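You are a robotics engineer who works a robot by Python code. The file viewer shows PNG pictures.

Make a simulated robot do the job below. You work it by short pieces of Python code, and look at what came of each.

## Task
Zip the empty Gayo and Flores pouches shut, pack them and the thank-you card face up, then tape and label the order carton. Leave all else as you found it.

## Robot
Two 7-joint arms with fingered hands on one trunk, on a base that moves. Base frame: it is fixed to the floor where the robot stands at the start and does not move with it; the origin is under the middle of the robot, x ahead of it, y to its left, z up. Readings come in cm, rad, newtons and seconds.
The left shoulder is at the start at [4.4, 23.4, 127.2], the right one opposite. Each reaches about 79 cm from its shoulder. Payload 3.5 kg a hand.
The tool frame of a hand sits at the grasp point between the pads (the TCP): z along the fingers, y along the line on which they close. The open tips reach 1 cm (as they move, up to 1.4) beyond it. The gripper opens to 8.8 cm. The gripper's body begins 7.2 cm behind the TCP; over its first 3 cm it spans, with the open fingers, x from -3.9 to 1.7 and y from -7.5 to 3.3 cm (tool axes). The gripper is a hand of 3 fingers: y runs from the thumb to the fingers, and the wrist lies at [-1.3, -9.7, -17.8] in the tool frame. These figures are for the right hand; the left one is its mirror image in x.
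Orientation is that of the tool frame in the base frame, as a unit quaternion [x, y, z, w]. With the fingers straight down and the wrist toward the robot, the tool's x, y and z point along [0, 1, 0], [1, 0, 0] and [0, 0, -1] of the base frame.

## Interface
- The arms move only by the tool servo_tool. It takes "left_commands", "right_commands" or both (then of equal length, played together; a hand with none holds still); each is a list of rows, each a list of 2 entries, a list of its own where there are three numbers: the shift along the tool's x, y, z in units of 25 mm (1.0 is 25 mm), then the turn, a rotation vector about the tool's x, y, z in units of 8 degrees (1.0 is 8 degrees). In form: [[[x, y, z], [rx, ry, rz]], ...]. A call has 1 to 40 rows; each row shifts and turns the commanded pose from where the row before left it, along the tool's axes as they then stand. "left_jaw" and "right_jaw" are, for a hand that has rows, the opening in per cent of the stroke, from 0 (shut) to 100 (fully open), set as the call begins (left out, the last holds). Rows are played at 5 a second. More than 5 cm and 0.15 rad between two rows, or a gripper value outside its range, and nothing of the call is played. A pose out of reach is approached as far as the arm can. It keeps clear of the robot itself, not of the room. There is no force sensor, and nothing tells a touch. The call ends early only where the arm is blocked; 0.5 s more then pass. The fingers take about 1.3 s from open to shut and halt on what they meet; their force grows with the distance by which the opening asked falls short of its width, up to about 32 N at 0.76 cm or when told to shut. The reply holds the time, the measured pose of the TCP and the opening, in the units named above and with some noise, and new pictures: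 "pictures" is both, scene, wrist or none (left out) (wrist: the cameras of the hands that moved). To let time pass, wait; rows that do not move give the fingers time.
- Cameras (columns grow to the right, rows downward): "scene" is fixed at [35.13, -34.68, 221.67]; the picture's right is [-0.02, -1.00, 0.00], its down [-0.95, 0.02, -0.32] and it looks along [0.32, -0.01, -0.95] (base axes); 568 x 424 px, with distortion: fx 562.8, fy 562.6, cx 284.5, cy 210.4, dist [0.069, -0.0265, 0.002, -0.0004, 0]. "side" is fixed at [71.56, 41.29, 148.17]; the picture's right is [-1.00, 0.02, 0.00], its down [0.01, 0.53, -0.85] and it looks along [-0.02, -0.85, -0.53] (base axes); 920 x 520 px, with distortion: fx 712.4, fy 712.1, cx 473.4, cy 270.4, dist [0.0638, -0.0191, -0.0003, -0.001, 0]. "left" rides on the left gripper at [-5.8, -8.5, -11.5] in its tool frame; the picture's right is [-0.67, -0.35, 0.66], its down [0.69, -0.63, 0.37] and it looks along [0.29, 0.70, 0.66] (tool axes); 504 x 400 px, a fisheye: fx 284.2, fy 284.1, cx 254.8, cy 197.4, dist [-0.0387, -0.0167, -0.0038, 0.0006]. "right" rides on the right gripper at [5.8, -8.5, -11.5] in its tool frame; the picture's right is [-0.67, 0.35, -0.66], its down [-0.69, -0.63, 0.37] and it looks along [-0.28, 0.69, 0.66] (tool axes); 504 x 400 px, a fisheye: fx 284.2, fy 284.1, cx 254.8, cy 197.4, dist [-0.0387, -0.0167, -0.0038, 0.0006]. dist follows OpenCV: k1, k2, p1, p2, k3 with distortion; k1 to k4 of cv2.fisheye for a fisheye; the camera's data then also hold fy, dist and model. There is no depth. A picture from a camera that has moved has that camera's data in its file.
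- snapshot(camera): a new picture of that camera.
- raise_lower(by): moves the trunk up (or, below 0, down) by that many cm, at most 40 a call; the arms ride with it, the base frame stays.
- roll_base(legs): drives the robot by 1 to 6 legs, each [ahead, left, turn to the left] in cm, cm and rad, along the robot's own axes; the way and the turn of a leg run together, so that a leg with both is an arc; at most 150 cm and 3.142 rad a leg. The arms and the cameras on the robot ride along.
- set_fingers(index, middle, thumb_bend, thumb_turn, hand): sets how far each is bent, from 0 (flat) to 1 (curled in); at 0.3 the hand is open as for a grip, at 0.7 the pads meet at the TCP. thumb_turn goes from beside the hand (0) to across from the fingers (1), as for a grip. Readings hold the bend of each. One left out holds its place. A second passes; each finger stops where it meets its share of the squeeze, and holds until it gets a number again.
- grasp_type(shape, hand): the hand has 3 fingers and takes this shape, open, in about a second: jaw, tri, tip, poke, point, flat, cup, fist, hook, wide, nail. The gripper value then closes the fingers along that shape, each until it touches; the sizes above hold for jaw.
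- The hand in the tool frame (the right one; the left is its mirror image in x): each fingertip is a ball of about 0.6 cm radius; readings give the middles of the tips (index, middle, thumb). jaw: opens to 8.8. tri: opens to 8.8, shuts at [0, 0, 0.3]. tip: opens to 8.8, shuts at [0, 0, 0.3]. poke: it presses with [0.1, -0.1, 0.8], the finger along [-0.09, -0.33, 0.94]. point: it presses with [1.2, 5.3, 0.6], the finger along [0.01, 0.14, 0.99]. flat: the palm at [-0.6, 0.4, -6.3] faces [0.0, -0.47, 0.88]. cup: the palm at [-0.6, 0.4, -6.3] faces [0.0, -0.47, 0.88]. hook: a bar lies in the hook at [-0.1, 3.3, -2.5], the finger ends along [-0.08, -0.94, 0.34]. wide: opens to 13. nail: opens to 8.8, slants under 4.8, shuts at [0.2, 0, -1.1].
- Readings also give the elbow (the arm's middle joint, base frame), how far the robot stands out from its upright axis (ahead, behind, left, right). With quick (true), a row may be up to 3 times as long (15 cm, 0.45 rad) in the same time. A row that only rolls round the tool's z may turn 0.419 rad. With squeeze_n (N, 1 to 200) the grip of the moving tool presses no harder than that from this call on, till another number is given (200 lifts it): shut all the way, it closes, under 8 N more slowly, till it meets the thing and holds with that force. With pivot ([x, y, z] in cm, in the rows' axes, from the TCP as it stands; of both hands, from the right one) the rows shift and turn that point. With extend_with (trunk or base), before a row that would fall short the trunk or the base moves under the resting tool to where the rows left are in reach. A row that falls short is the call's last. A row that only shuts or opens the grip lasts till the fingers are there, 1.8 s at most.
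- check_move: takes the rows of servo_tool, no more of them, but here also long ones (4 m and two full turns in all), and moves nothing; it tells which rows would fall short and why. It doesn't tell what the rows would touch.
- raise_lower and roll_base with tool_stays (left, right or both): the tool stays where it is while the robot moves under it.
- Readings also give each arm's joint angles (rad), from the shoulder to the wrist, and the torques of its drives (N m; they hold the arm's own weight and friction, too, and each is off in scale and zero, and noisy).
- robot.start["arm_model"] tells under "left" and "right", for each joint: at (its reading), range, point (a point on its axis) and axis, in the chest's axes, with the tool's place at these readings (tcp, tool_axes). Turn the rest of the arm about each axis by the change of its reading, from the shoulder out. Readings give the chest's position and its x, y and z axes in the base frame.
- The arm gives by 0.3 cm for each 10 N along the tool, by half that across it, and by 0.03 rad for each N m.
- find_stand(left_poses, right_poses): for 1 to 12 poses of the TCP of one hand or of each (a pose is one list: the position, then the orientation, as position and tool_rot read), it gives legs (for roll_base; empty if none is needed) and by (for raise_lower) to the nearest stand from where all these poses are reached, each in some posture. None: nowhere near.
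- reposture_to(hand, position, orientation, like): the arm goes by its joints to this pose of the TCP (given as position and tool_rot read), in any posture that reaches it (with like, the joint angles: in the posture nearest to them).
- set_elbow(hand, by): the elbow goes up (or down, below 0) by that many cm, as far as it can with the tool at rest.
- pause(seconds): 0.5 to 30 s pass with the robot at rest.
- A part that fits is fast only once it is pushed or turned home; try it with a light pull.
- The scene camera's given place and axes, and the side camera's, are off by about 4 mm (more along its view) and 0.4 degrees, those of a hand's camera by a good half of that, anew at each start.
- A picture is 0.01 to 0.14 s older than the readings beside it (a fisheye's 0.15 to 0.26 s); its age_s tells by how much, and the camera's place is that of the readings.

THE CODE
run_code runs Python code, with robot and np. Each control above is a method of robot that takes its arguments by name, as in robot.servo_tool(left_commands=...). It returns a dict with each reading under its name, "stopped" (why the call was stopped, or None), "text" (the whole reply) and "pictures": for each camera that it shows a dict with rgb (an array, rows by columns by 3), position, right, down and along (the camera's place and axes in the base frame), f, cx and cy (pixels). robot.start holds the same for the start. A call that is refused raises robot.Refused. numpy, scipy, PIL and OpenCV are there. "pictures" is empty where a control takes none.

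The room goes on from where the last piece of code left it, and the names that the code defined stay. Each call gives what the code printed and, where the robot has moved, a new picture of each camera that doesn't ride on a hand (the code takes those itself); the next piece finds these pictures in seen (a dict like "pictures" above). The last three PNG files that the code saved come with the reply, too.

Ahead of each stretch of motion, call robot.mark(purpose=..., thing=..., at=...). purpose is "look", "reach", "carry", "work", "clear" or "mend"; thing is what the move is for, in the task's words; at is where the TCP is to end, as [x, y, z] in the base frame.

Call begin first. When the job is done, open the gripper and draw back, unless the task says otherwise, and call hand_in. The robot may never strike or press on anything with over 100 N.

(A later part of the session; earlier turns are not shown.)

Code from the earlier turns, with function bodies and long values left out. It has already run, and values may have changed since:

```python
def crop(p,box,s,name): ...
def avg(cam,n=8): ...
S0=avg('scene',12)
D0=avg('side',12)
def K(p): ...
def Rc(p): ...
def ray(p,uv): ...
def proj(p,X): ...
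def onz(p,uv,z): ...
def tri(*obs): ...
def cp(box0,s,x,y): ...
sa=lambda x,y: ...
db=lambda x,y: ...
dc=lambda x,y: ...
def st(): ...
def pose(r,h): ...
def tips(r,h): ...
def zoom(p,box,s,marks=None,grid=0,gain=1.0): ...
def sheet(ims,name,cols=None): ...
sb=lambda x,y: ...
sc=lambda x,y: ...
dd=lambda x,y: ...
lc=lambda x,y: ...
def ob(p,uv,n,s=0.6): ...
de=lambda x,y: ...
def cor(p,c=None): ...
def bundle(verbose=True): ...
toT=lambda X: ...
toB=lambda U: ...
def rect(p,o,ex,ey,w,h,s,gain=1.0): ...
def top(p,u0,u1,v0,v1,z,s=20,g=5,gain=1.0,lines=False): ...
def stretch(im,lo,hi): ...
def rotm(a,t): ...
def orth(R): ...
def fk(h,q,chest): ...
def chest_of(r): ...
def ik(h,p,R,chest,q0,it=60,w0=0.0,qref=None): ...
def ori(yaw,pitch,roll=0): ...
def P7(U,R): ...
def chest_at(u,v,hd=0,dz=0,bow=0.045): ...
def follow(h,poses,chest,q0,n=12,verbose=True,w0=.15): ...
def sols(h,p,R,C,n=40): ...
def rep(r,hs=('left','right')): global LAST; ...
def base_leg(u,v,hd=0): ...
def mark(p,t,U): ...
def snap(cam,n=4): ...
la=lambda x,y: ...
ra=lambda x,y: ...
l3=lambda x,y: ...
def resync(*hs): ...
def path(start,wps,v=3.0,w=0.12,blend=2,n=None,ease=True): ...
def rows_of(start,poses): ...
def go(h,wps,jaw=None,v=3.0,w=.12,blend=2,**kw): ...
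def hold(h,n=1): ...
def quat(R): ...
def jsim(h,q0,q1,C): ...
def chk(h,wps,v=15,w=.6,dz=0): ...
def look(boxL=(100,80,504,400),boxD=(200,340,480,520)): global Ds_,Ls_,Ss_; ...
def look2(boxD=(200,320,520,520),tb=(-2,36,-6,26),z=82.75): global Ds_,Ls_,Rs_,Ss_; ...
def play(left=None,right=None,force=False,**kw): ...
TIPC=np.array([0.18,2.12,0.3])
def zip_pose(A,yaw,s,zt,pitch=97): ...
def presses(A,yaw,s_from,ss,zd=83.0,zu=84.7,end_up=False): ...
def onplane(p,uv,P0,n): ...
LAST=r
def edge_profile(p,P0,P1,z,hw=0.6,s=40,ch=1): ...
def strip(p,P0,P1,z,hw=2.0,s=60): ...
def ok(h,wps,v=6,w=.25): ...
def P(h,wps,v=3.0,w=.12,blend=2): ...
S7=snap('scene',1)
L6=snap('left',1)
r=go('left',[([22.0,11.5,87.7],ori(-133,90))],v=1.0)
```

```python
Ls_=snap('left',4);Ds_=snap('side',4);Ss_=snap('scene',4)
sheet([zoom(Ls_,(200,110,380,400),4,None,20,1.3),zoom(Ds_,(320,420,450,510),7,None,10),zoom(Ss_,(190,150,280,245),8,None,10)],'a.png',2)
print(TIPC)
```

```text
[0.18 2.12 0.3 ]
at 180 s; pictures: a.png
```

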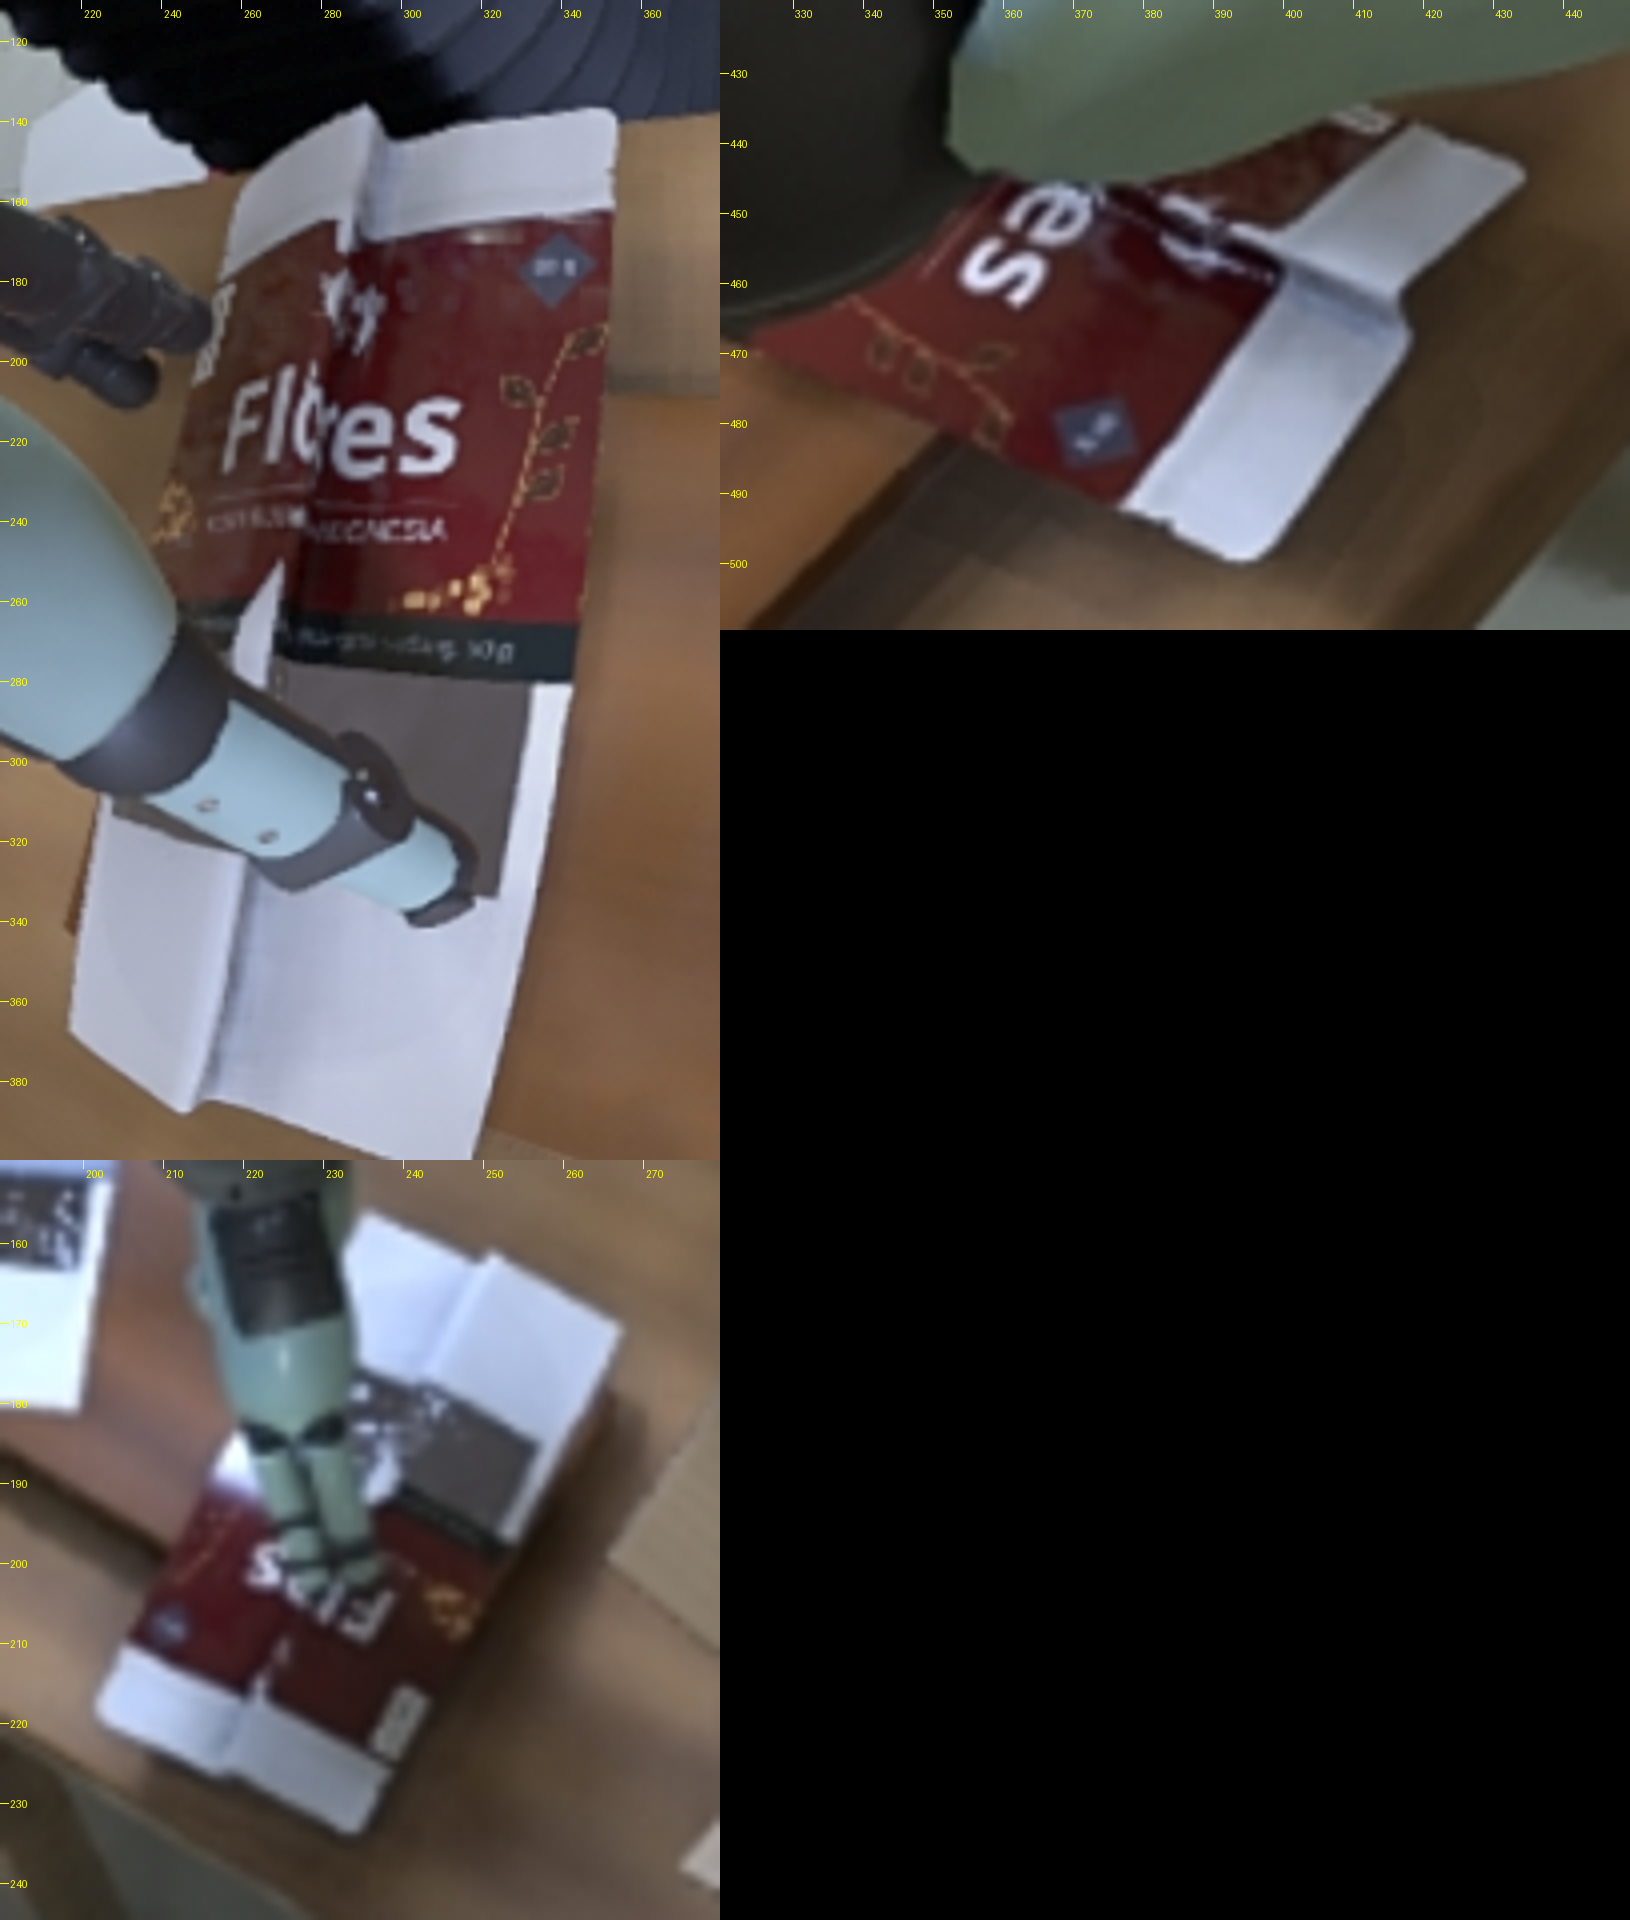

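```python
cL,cD,cS=cor(Ls_),cor(Ds_),cor(Ss_)
pts={'top corner u-':[(cL,(353.5,137)),(cD,(394.5,501)),(cS,(200.7,218.8))],
'valley':[(cL,(296,145)),(cD,(418.3,467.5)),(cS,(216,226.5))],
'ridge':[(cL,(291,135.5)),(cD,(416.3,461.5)),(cS,(219,226))],
'top corner u+':[(cL,(261,156)),(cD,(435.5,444)),(cS,(234.3,234.5))],
'sticker u-':[(cL,(353,162)),(cD,(376.5,492)),(cS,(204.7,210.3))],
'sticker u+':[(cL,(256,180)),(cD,(418,437)),(cS,(238.5,226))],
'bot u+':[(cL,(216.5,367)),(cS,(267.5,170.7))],
'bot ridge':[(cL,(246,388)),(cS,(251,161))],
'bot valley':[(cL,(252,384.5)),(cS,(249,162.5))]}
for k,o in pts.items():
    X,e=tri(*o); print(k,toT(X).round(2),e)
```

```text
top corner u- [20.2   1.43 82.21] [3.1, 0.5, 0.9]
valley [25.09  1.73 82.97] [5.2, 0.9, 1.6]
ridge [25.36  1.82 83.77] [2.1, 1.8, 0.8]
top corner u+ [29.8   2.31 82.42] [0.1, 0.4, 0.2]
sticker u- [19.86  3.82 82.55] [3.0, 0.2, 0.8]
sticker u+ [29.51  4.82 82.5 ] [0.5, 0.5, 0.4]
bot u+ [27.76 21.62 82.94] [0.7, 0.2]
bot ridge [22.95 21.11 84.49] [0.3, 0.1]
bot valley [22.67 20.61 84.33] [1.4, 0.4]
at 180 s; pictures: none, as the robot has not moved
```

```python
S0['cam']='scene';D0['cam']='side'
sheet([top(S0,-6,36,-4,42,82.75,20),top(Ss_,-6,36,-4,42,82.75,20),zoom(D0,(120,380,460,520),5,None,20)],'a.png',2)
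```

```text
at 180 s; pictures: a.png
```

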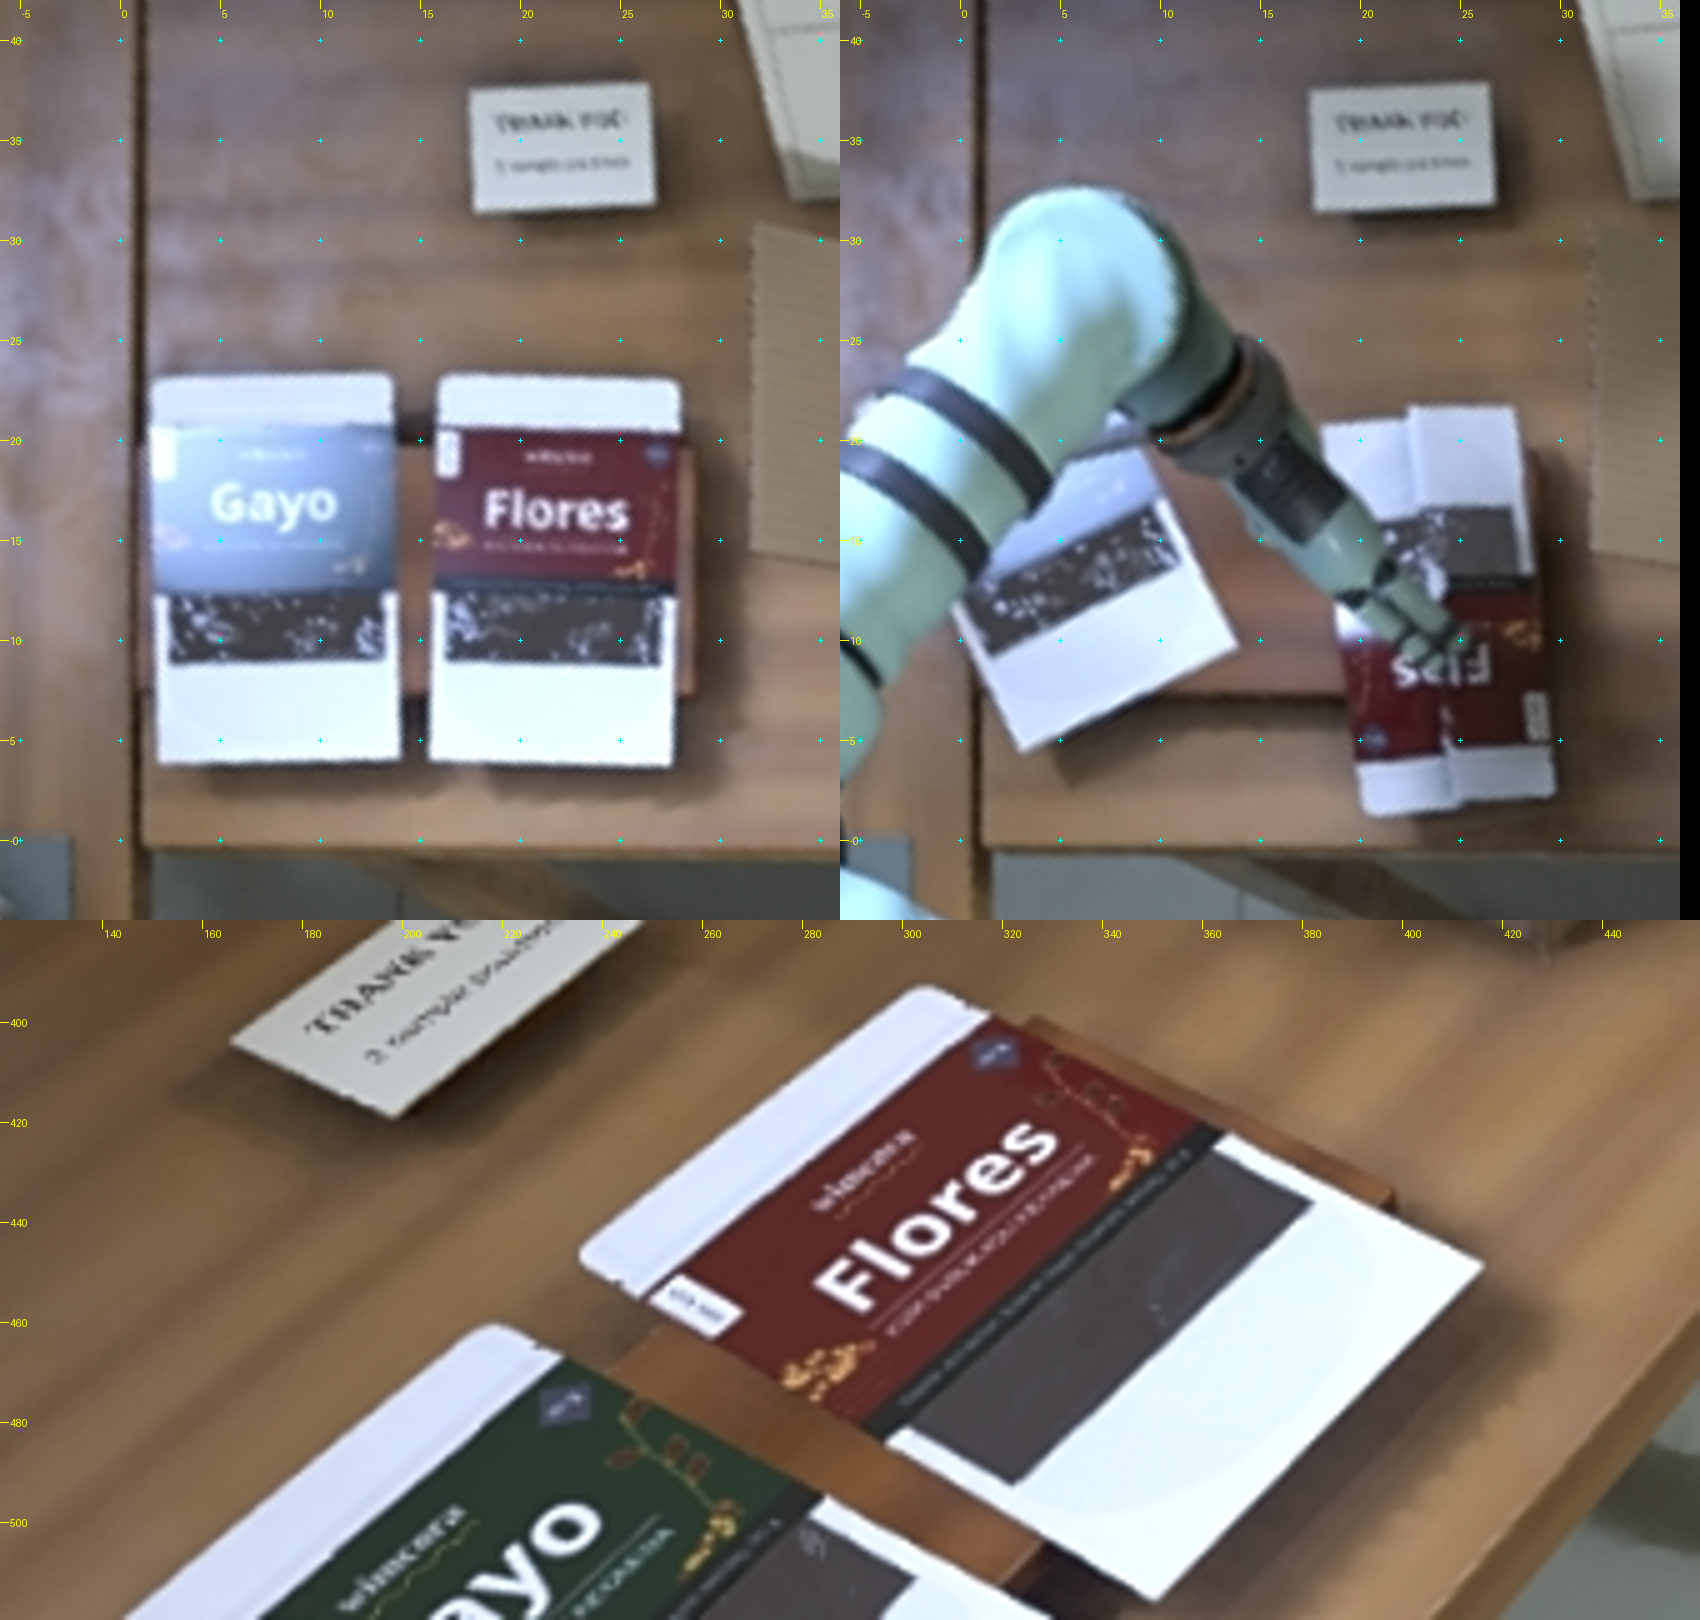

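```python
R=ori(-85,90)
print(ok('left',[([24.2,9.8,86.3],R),([24.2,9.8,83.75],R),([23.2,9.7,83.75],R)]))
mark('mend','Flores pouch',[23.2,9.7,83.8])
r=go('left',[([24.2,9.8,86.5],R),([24.2,9.8,84.6],R,1.2),([24.2,9.8,83.85],R,.5)],jaw=64,w=.14)
print(np.round([toT(x) for x in tips(r,'left')],2))
look2()
```

```text
(True, [4, 5, 6], 'every row is in reach')
t 183.0 stopped: None
  left tcp [24.3  10.01 83.83] z [ 0.  0. -1.] y [1.   0.09 0.  ] w 5.73 bend [0.45, 0.45, 0.43, 0.99] 
     q [ 1.04  1.39 -1.29  1.8   2.35 -0.9  -0.96] elb [  0. -12. 114.]
   off left [ 0.1   0.21 -0.02] [-0.    0.    0.01]
[[27.72  9.81 83.51]
 [27.63 11.16 83.55]
 [20.74  9.7  83.54]]
at 183 s; pictures: scene, side, a.png
```

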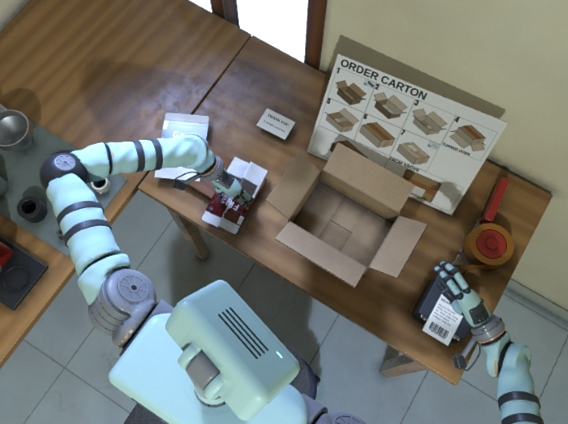

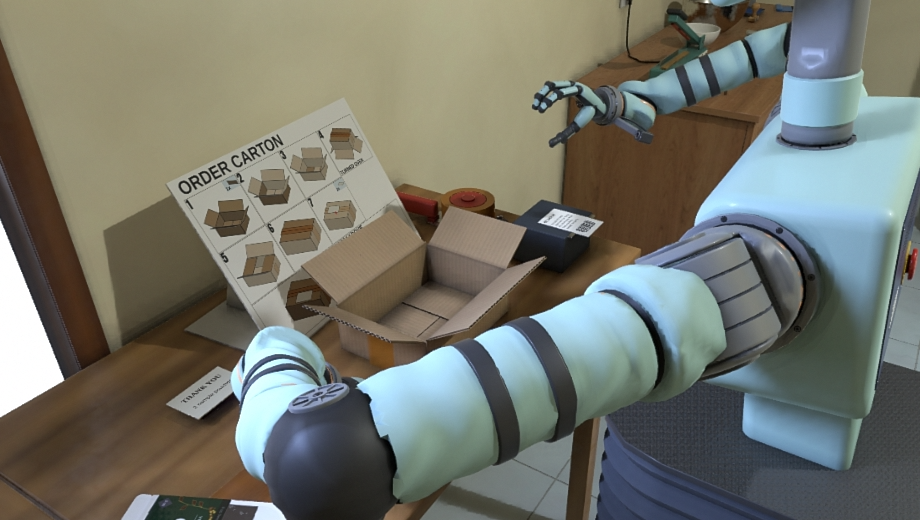

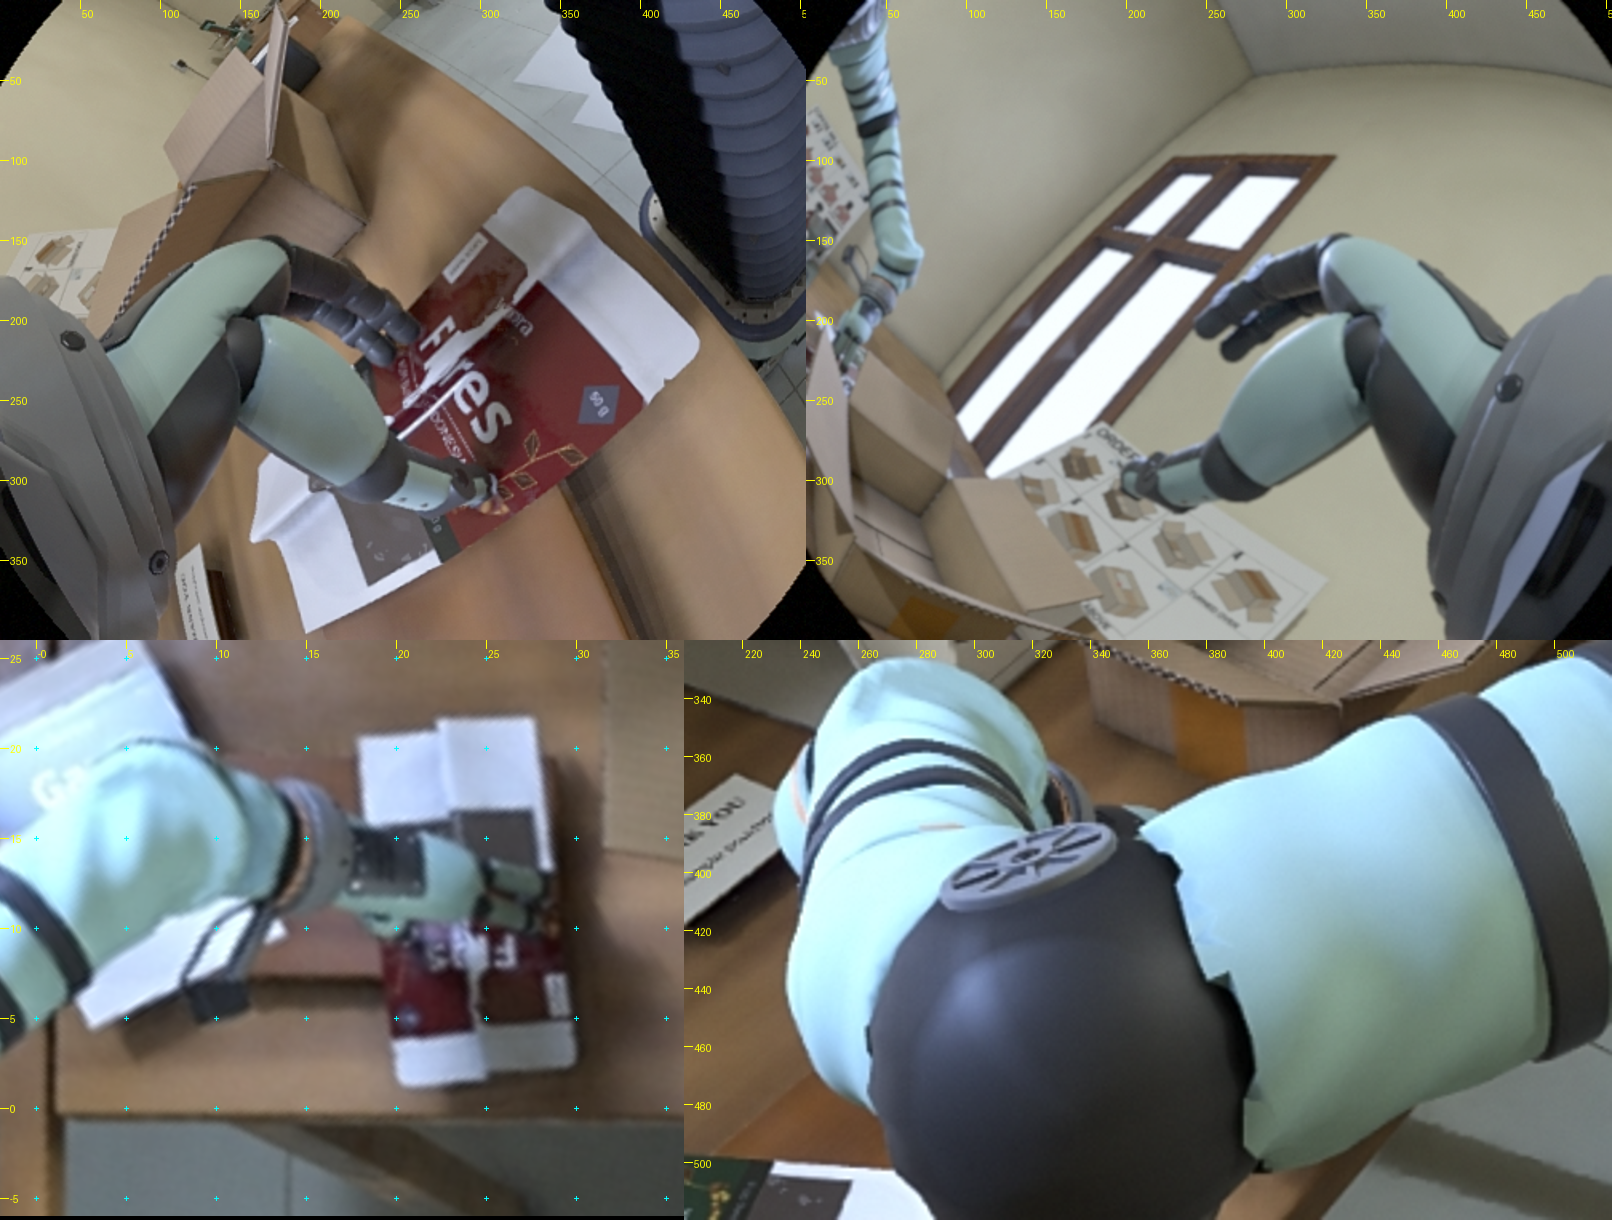

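```python
R=ori(-85,90)
r=go('left',[([24.15,9.8,83.62],R,.3)],blend=0)
r=go('left',[([23.0,9.7,83.58],R,.6)],jaw=90,blend=1)
print(np.round([toT(x) for x in tips(r,'left')],2))
look2()
```

```text
t 183.7 stopped: None
  left tcp [24.31  9.98 83.79] z [-0. -0. -1.] y [ 1.    0.09 -0.  ] w 5.66 bend [0.44, 0.45, 0.44, 0.99] 
     q [ 1.04  1.39 -1.29  1.8   2.34 -0.9  -0.96] elb [  0. -12. 114.]
   off left [0.16 0.18 0.17] [-0.04  0.11  0.01]
t 184.9 stopped: None
  left tcp [23.34  9.79 83.82] z [ 0.    0.01 -1.  ] y [1.   0.08 0.  ] w 8.33 bend [0.34, 0.33, 0.33, 0.98] 
     q [ 1.02  1.4  -1.28  1.79  2.38 -0.92 -1.  ] elb [  0. -12. 114.]
   off left [0.34 0.09 0.24] [ 0.29 -0.14 -0.24]
[[27.85  9.66 83.55]
 [27.96 11.09 83.59]
 [18.48  9.41 83.59]]
at 185 s; pictures: scene, side, a.png
```

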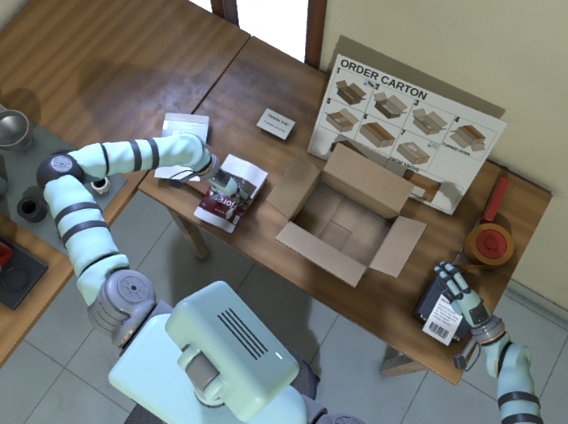

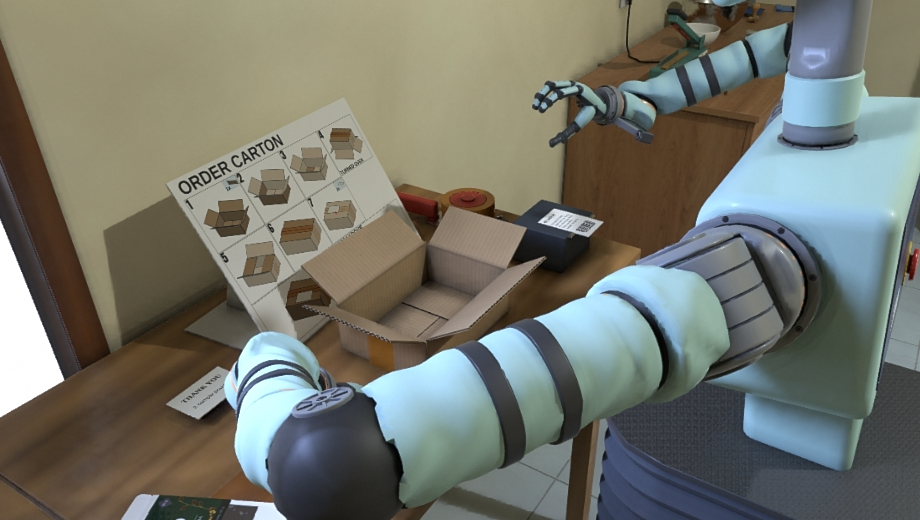

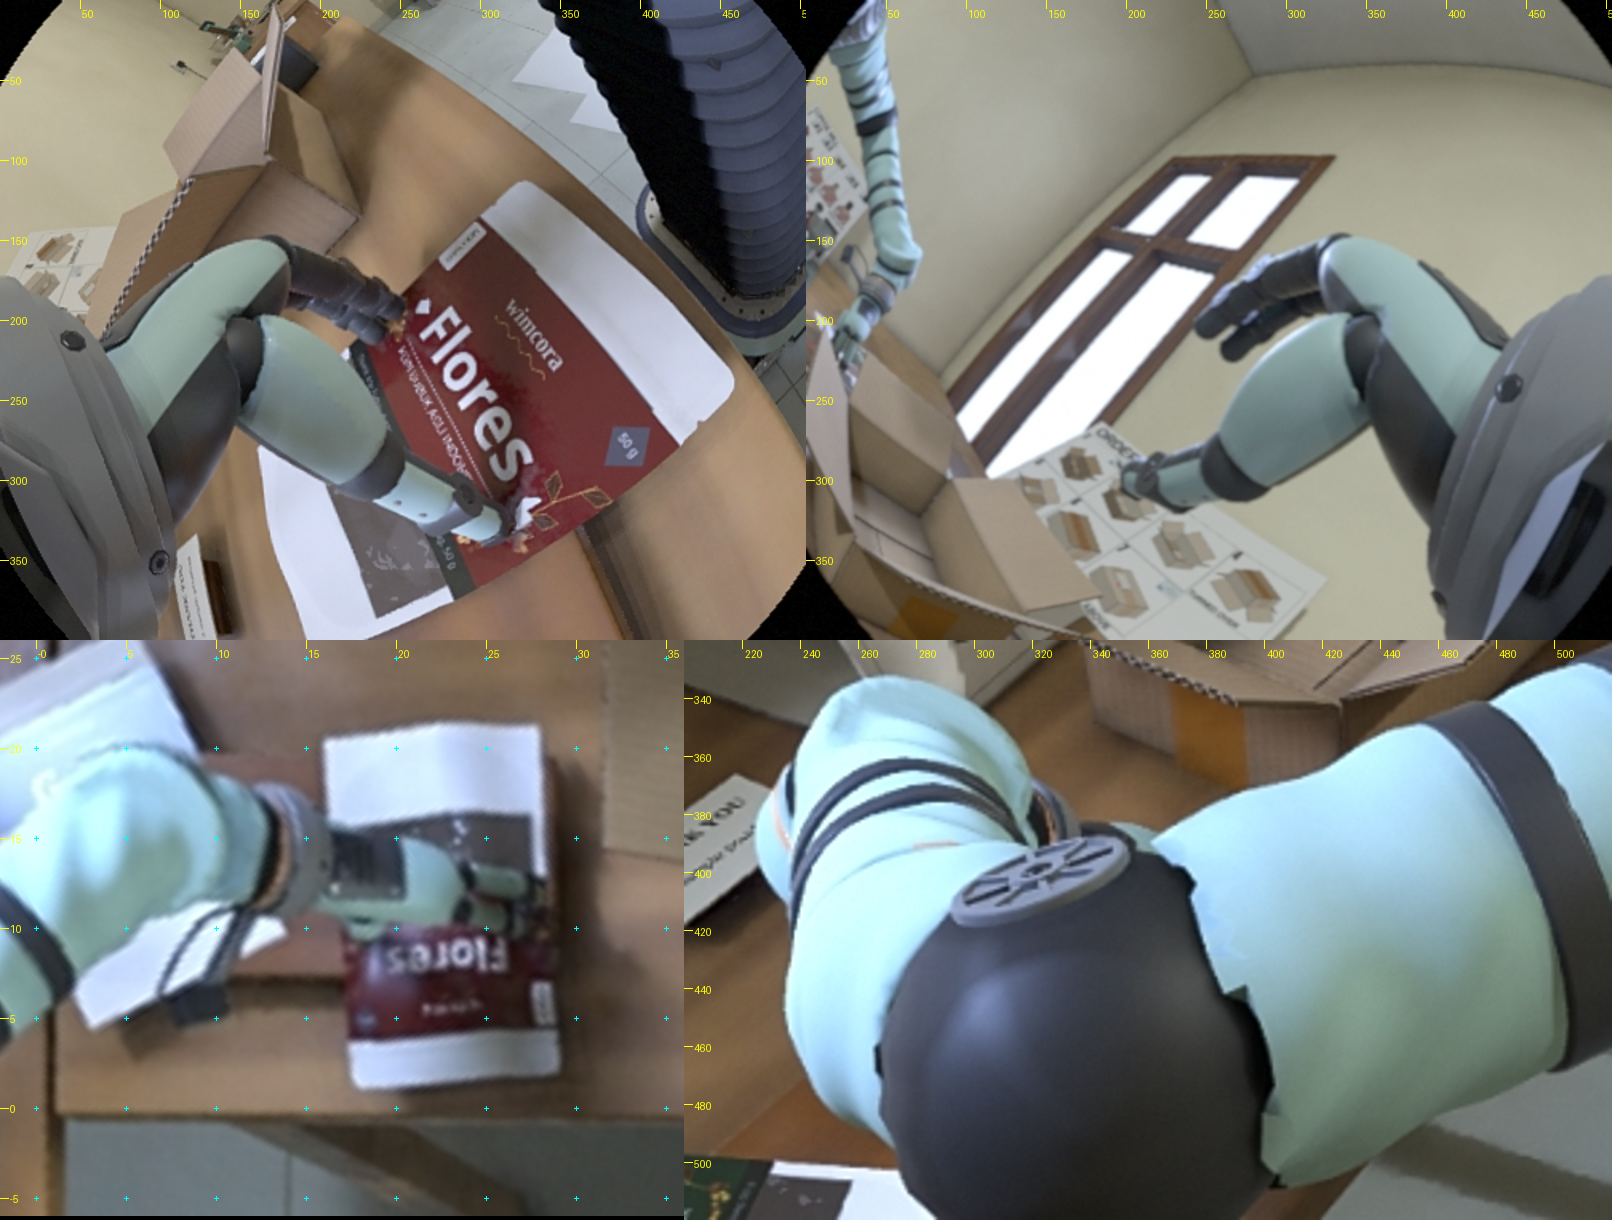

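```python
print(robot.start['arm_model']['left'])
for y0 in (-130,-115,-100):
    w=[([23,9.7,87],ori(-85,90)),([4.5,15.2,87],ori(y0,90)),([4.5,15.2,83.8],ori(y0,90))]+[([4.8,13.2,83.8],ori(y0+d,90)) for d in (40,80,120)]+[([8,12,83.8],ori(y0+160,90)),([8,12,88],ori(y0+160,90))]
    print(y0,ok('left',w))
```

```text
{'at': [1.58144, 0.50388, -1.12626, 1.77797, 1.68599, -2.08741, 2.21727], 'range': [[-1.15192, 2.96706], [-0.40143, 2.56563], [-2.56563, 2.56563], [0.03491, 2.51327], [-2.86234, 2.86234], [-2.86234, 2.86234], [-3.00197, 3.00197]], 'point': [[3.77, 17.52, 0.08], [5.75, 23.66, 2.0], [14.6, 25.39, 2.64], [35.75, 26.59, 4.59], [38.38, 17.49, 6.12], [37.85, -1.76, 8.75], [41.35, -1.77, 4.52]], 'axis': [[0.0005, -0.9558, -0.2939], [-0.0124, -0.2939, 0.9558], [-0.9791, -0.1905, -0.0712], [0.0985, -0.1376, -0.9856], [0.0273, 0.9904, -0.1355], [-0.8519, 0.5207, -0.0569], [-0.6376, 0.0017, 0.7704]], 'slides': [False, False, False, False, False, False, False], 'tcp': [48.33, -3.07, -8.57], 'tool_axes': [[-0.0009, 1.0, -0.0028], [0.999, 0.001, 0.0455], [0.0455, -0.0028, -0.999]]}
-130 (True, [1, 5, 6, 9, 12, 15, 18, 19], 'every row is in reach')
-115 (True, [1, 5, 6, 9, 12, 15, 18, 19], 'every row is in reach')
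-100 (True, [1, 5, 6, 9, 12, 15, 18, 19], 'every row is in reach')
at 187 s; pictures: scene, side
```

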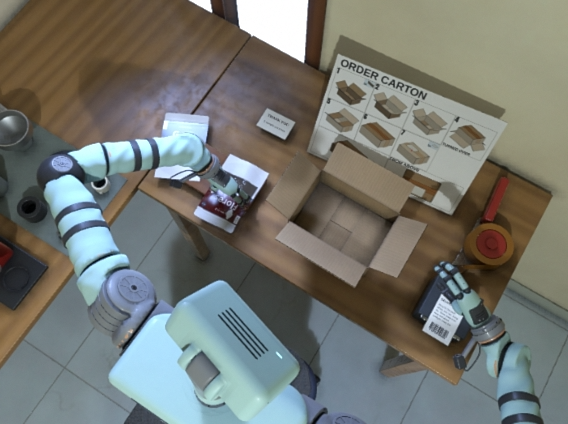

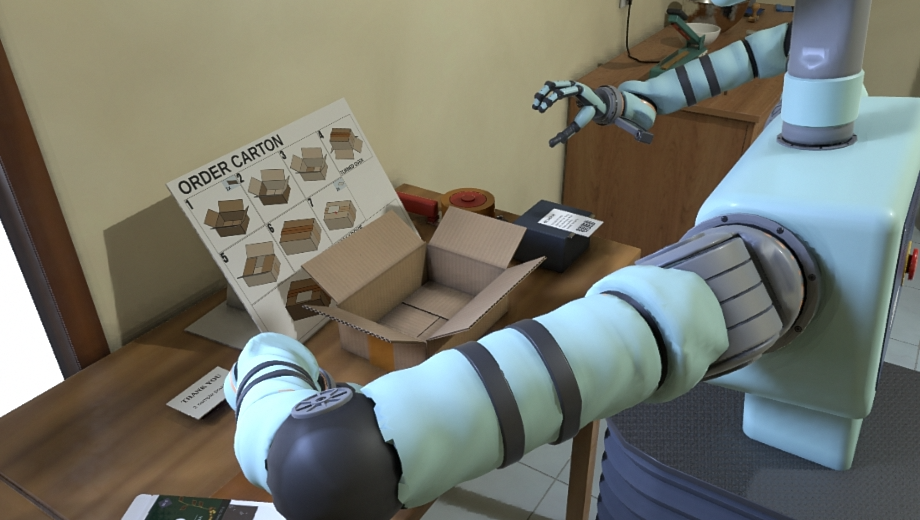

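```python
C=chest_of(LAST); q0=np.array(LAST['left_joints']) if 'left_joints' in LAST else None
print([k for k in LAST.keys()])
```

```text
['stopped', 'text', 'time_s', 'left_position', 'left_tool_rot', 'left_width', 'left_shape', 'left_bend', 'left_fingertips', 'left_joint angles', 'left_joint torques', 'left_elbow', 'right_position', 'right_tool_rot', 'right_width', 'right_shape', 'right_bend', 'right_fingertips', 'right_joint angles', 'right_joint torques', 'right_elbow', "left joints allow a turn about the tool's z of", 'trunk travel left (down, up)', 'robot x, y, heading', 'stands out', 'chest position', 'chest axes', 'pictures']
at 187 s; pictures: none, as the robot has not moved
```

```python
def qof(h): return np.array(LAST[h+'_joint angles'])
def sim(h,wps,q0=None,C=None,n=8):
    return follow(h,[('%s'%np.round(x[0],0),toB(x[0]),x[1]) for x in wps],C if C is not None else chest_of(LAST),qof(h) if q0 is None else q0,n)
np.set_printoptions(precision=2,suppress=True,linewidth=200)
y0=-130
w=[([23,9.7,87],ori(-85,90)),([4.5,15.2,87],ori(y0,90))]+[([4.8,13.2,83.8],ori(y0+d,90)) for d in (40,80,120)]+[([8,12,83.8],ori(y0+160,90)),([8,12,88],ori(y0+160,90)),([8,-2,90],ori(20,50)),([8,-3,83],ori(10,12)),([2,4.3,83],ori(10,12)),([14,4.3,83],ori(10,12)),([28,4.3,83],ori(10,12))]
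_=sim('left',w)
for U in ([2,4.3,83],[14,4.3,83],[28,4.3,83]):
  for yw in (-15,0,15):
    print(U,yw,[(round(m,2),q.round(2).tolist()) for m,q,e in sols('left',toB(U),ori(yw,12),chest_of(LAST),25)])
```

```text
[23. 10. 87.] [ 0.7   1.33 -0.75  1.82  2.26 -1.23 -0.74] err 0.0/0.0 step 0.10 min6 0.96 elb [ -0. -15. 110.] wr [ 13.  10. 105.]
[ 4. 15. 87.] [ 1.09  1.01 -0.82  0.61  2.77 -2.54 -1.42] err 0.0/0.0 step 0.24 min6 1.40 elb [  7.  -5. 109.] wr [ -2.  22. 105.]
[ 5. 13. 84.] [ 0.61  1.07 -0.27  1.04  2.41 -2.02 -1.04] err 0.0/0.0 step 0.08 min6 2.02 elb [  2. -13. 104.] wr [ -5.  14. 102.]
[ 5. 13. 84.] [ 0.28  1.01  0.08  1.41  1.98 -1.58 -0.53] err 0.0/0.0 step 0.07 min6 1.58 elb [  2. -20. 100.] wr [ -3.   8. 102.]
[ 5. 13. 84.] [ 0.1   0.99  0.12  1.73  1.4  -1.27  0.28] err 0.0/0.0 step 0.13 min6 1.27 elb [  1. -25.  99.] wr [  2.   4. 102.]
[ 8. 12. 84.] [ 0.14  0.92 -0.03  1.99  0.95 -1.68  1.42] err 0.0/0.0 step 0.15 min6 1.27 elb [  3. -24.  97.] wr [ 12.   3. 102.]
[ 8 12 88] [ 0.18  1.11 -0.06  2.05  1.11 -1.71  1.56] err 0.0/0.0 step 0.03 min6 1.69 elb [ -0. -23. 102.] wr [ 12.   3. 106.]
[ 8 -2 90] [-0.74  0.62  0.23  2.48 -0.27 -0.66  1.34] err 0.0/0.1 step 0.21 min6 0.66 elb [ 10. -49.  99.] wr [ 13. -20.  97.]
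[ 8 -3 83] [-0.44 -0.06  0.51  1.75 -0.61  1.03  0.36] err 0.0/0.0 step 0.28 min6 0.07 elb [ 27. -43.  88.] wr [ 10. -22.  77.]
[ 2.  4. 83.] [-0.25  0.21  0.46  1.54 -0.36  0.92  0.28] err 0.0/0.0 step 0.05 min6 0.92 elb [ 19. -37.  87.] wr [  4. -15.  77.]
[14.  4. 83.] [-0.37  0.05  0.2   1.76 -0.21  0.83 -0.03] err 0.0/0.0 step 0.05 min6 0.83 elb [ 25. -41.  87.] wr [ 16. -15.  77.]
[28.  4. 83.] [-0.41  0.02 -0.23  1.81  0.09  0.89 -0.64] err 0.0/0.0 step 0.09 min6 0.82 elb [ 27. -42.  88.] wr [ 30. -15.  77.]
[2, 4.3, 83] -15 [(np.float64(0.92), [-0.24, 0.66, 0.15, 1.25, -0.26, 1.35, 0.28]), (np.float64(0.61), [-0.18, 1.04, -0.44, 1.26, -1.88, -1.57, -2.4]), (np.float64(0.32), [0.27, 0.08, 1.36, 1.28, 2.54, -1.96, -1.13])]
[2, 4.3, 83] 0 [(np.float64(0.88), [-0.27, 0.98, -0.37, 1.44, 0.59, 1.42, -0.44]), (np.float64(0.7), [-0.23, 0.3, 0.48, 1.45, -0.51, 1.08, 0.43]), (np.float64(0.33), [0.11, 1.28, -1.15, 1.46, -1.02, -1.97, -2.68]), (np.float64(0.31), [-0.32, 0.79, -0.12, 1.44, -2.08, -1.24, -2.69]), (np.float64(0.3), [0.29, -0.1, 1.42, 1.47, 2.41, -1.69, -1.34])]
[2, 4.3, 83] 15 [(np.float64(0.9), [-0.25, 0.97, -0.46, 1.58, 0.86, 1.51, -0.85]), (np.float64(0.61), [-0.28, 0.21, 0.4, 1.58, -0.15, 0.86, 0.09]), (np.float64(0.27), [0.32, 1.28, -1.44, 1.6, -0.51, -2.28, -2.73])]
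[14, 4.3, 83] -15 [(np.float64(0.87), [-0.28, 0.85, -0.35, 1.61, 0.33, 1.25, -0.32]), (np.float64(0.66), [-0.3, 0.26, 0.28, 1.61, -0.62, 1.1, 0.46]), (np.float64(0.28), [-0.3, 0.79, -0.28, 1.61, -2.22, -1.2, -2.72]), (np.float64(0.21), [-0.01, -0.19, 0.92, 1.63, 2.54, -1.57, -1.44]), (np.float64(0.15), [0.16, 1.23, -1.19, 1.63, -1.31, -1.82, -2.86])]
[14, 4.3, 83] 0 [(np.float64(0.79), [-0.28, 0.83, -0.46, 1.72, 0.64, 1.3, -0.75]), (np.float64(0.53), [-0.35, 0.13, 0.24, 1.72, -0.41, 0.91, 0.22]), (np.float64(0.17), [0.52, 1.2, -1.71, 1.75, -0.63, -2.35, -2.84]), (np.float64(0.13), [-0.38, 0.44, -0.04, 1.72, -2.48, -0.96, -2.87]), (np.float64(0.09), [-0.09, -0.31, 0.82, 1.73, 2.54, -1.26, -1.77])]
[14, 4.3, 83] 15 [(np.float64(0.58), [-0.39, 0.18, 0.04, 1.78, 0.19, 0.86, -0.44]), (np.float64(0.18), [-0.25, 0.75, -0.52, 1.78, -1.52, -1.43, 2.82]), (np.float64(0.15), [0.5, 1.12, -1.66, 1.81, -0.28, -2.61, -2.85]), (np.float64(0.03), [-0.38, 0.07, 0.13, 1.78, -2.72, -0.82, -2.97])]
[28, 4.3, 83] -15 [(np.float64(0.71), [-0.31, 0.48, -0.35, 1.8, 0.17, 0.93, -0.37]), (np.float64(0.12), [-0.32, -0.29, 0.34, 1.8, 2.57, -1.19, -1.93]), (np.float64(0.07), [0.07, 0.94, -1.03, 1.82, -1.56, -1.48, 2.93]), (np.float64(0.06), [-0.33, 0.43, -0.3, 1.8, -2.59, -0.9, -2.95]), (np.float64(0.05), [0.82, 0.96, -2.06, 1.82, -0.58, -2.44, -2.95])]
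[28, 4.3, 83] 0 [(np.float64(0.6), [-0.38, 0.2, -0.27, 1.83, 0.13, 0.88, -0.52]), (np.float64(0.3), [-0.06, 0.75, -0.88, 1.84, -1.53, -1.47, 2.7]), (np.float64(0.05), [0.73, 0.88, -1.93, 1.85, -0.28, -2.7, -2.95])]
[28, 4.3, 83] 15 [(np.float64(0.7), [-0.16, 0.48, -0.72, 1.82, 0.7, 1.45, -1.45]), (np.float64(0.48), [-0.13, 0.52, -0.77, 1.82, -1.54, -1.51, 2.52])]
at 187 s; pictures: none, as the robot has not moved
```

```python
mark('clear','Flores pouch',[23,9.7,86.5])
r=go('left',[([23.1,9.7,86.3],ori(-85,90))],v=1.3,blend=1,quiet=True)
Sx=snap('scene',1)
mark('reach','Gayo pouch',[4.7,15.0,83.8])
R=ori(-115,90)
r=go('left',[([4.7,15.0,86.3],R),([4.7,15.0,84.5],R,1.2),([4.7,15.0,83.78],R,.45)],jaw=25,squeeze_n=200)
print(np.round([toT(x) for x in tips(r,'left')],2))
look2(tb=(-8,32,-4,28))
```

```text
t 191.0 stopped: None
  left tcp [ 4.78 14.9  83.79] z [ 0. -0. -1.] y [ 0.9  -0.43  0.  ] w 2.14 bend [0.61, 0.6, 0.61, 1.0] 
     q [ 0.99  1.06 -0.84  0.7   2.71 -2.22 -1.43] elb [  5.  -7. 108.]
   off left [ 0.08 -0.1   0.01] [-0.23 -0.02 -0.26]
[[ 6.13 13.7  83.5 ]
 [ 6.72 14.95 83.49]
 [ 3.18 15.68 83.53]]
at 191 s; pictures: scene, side, a.png
```

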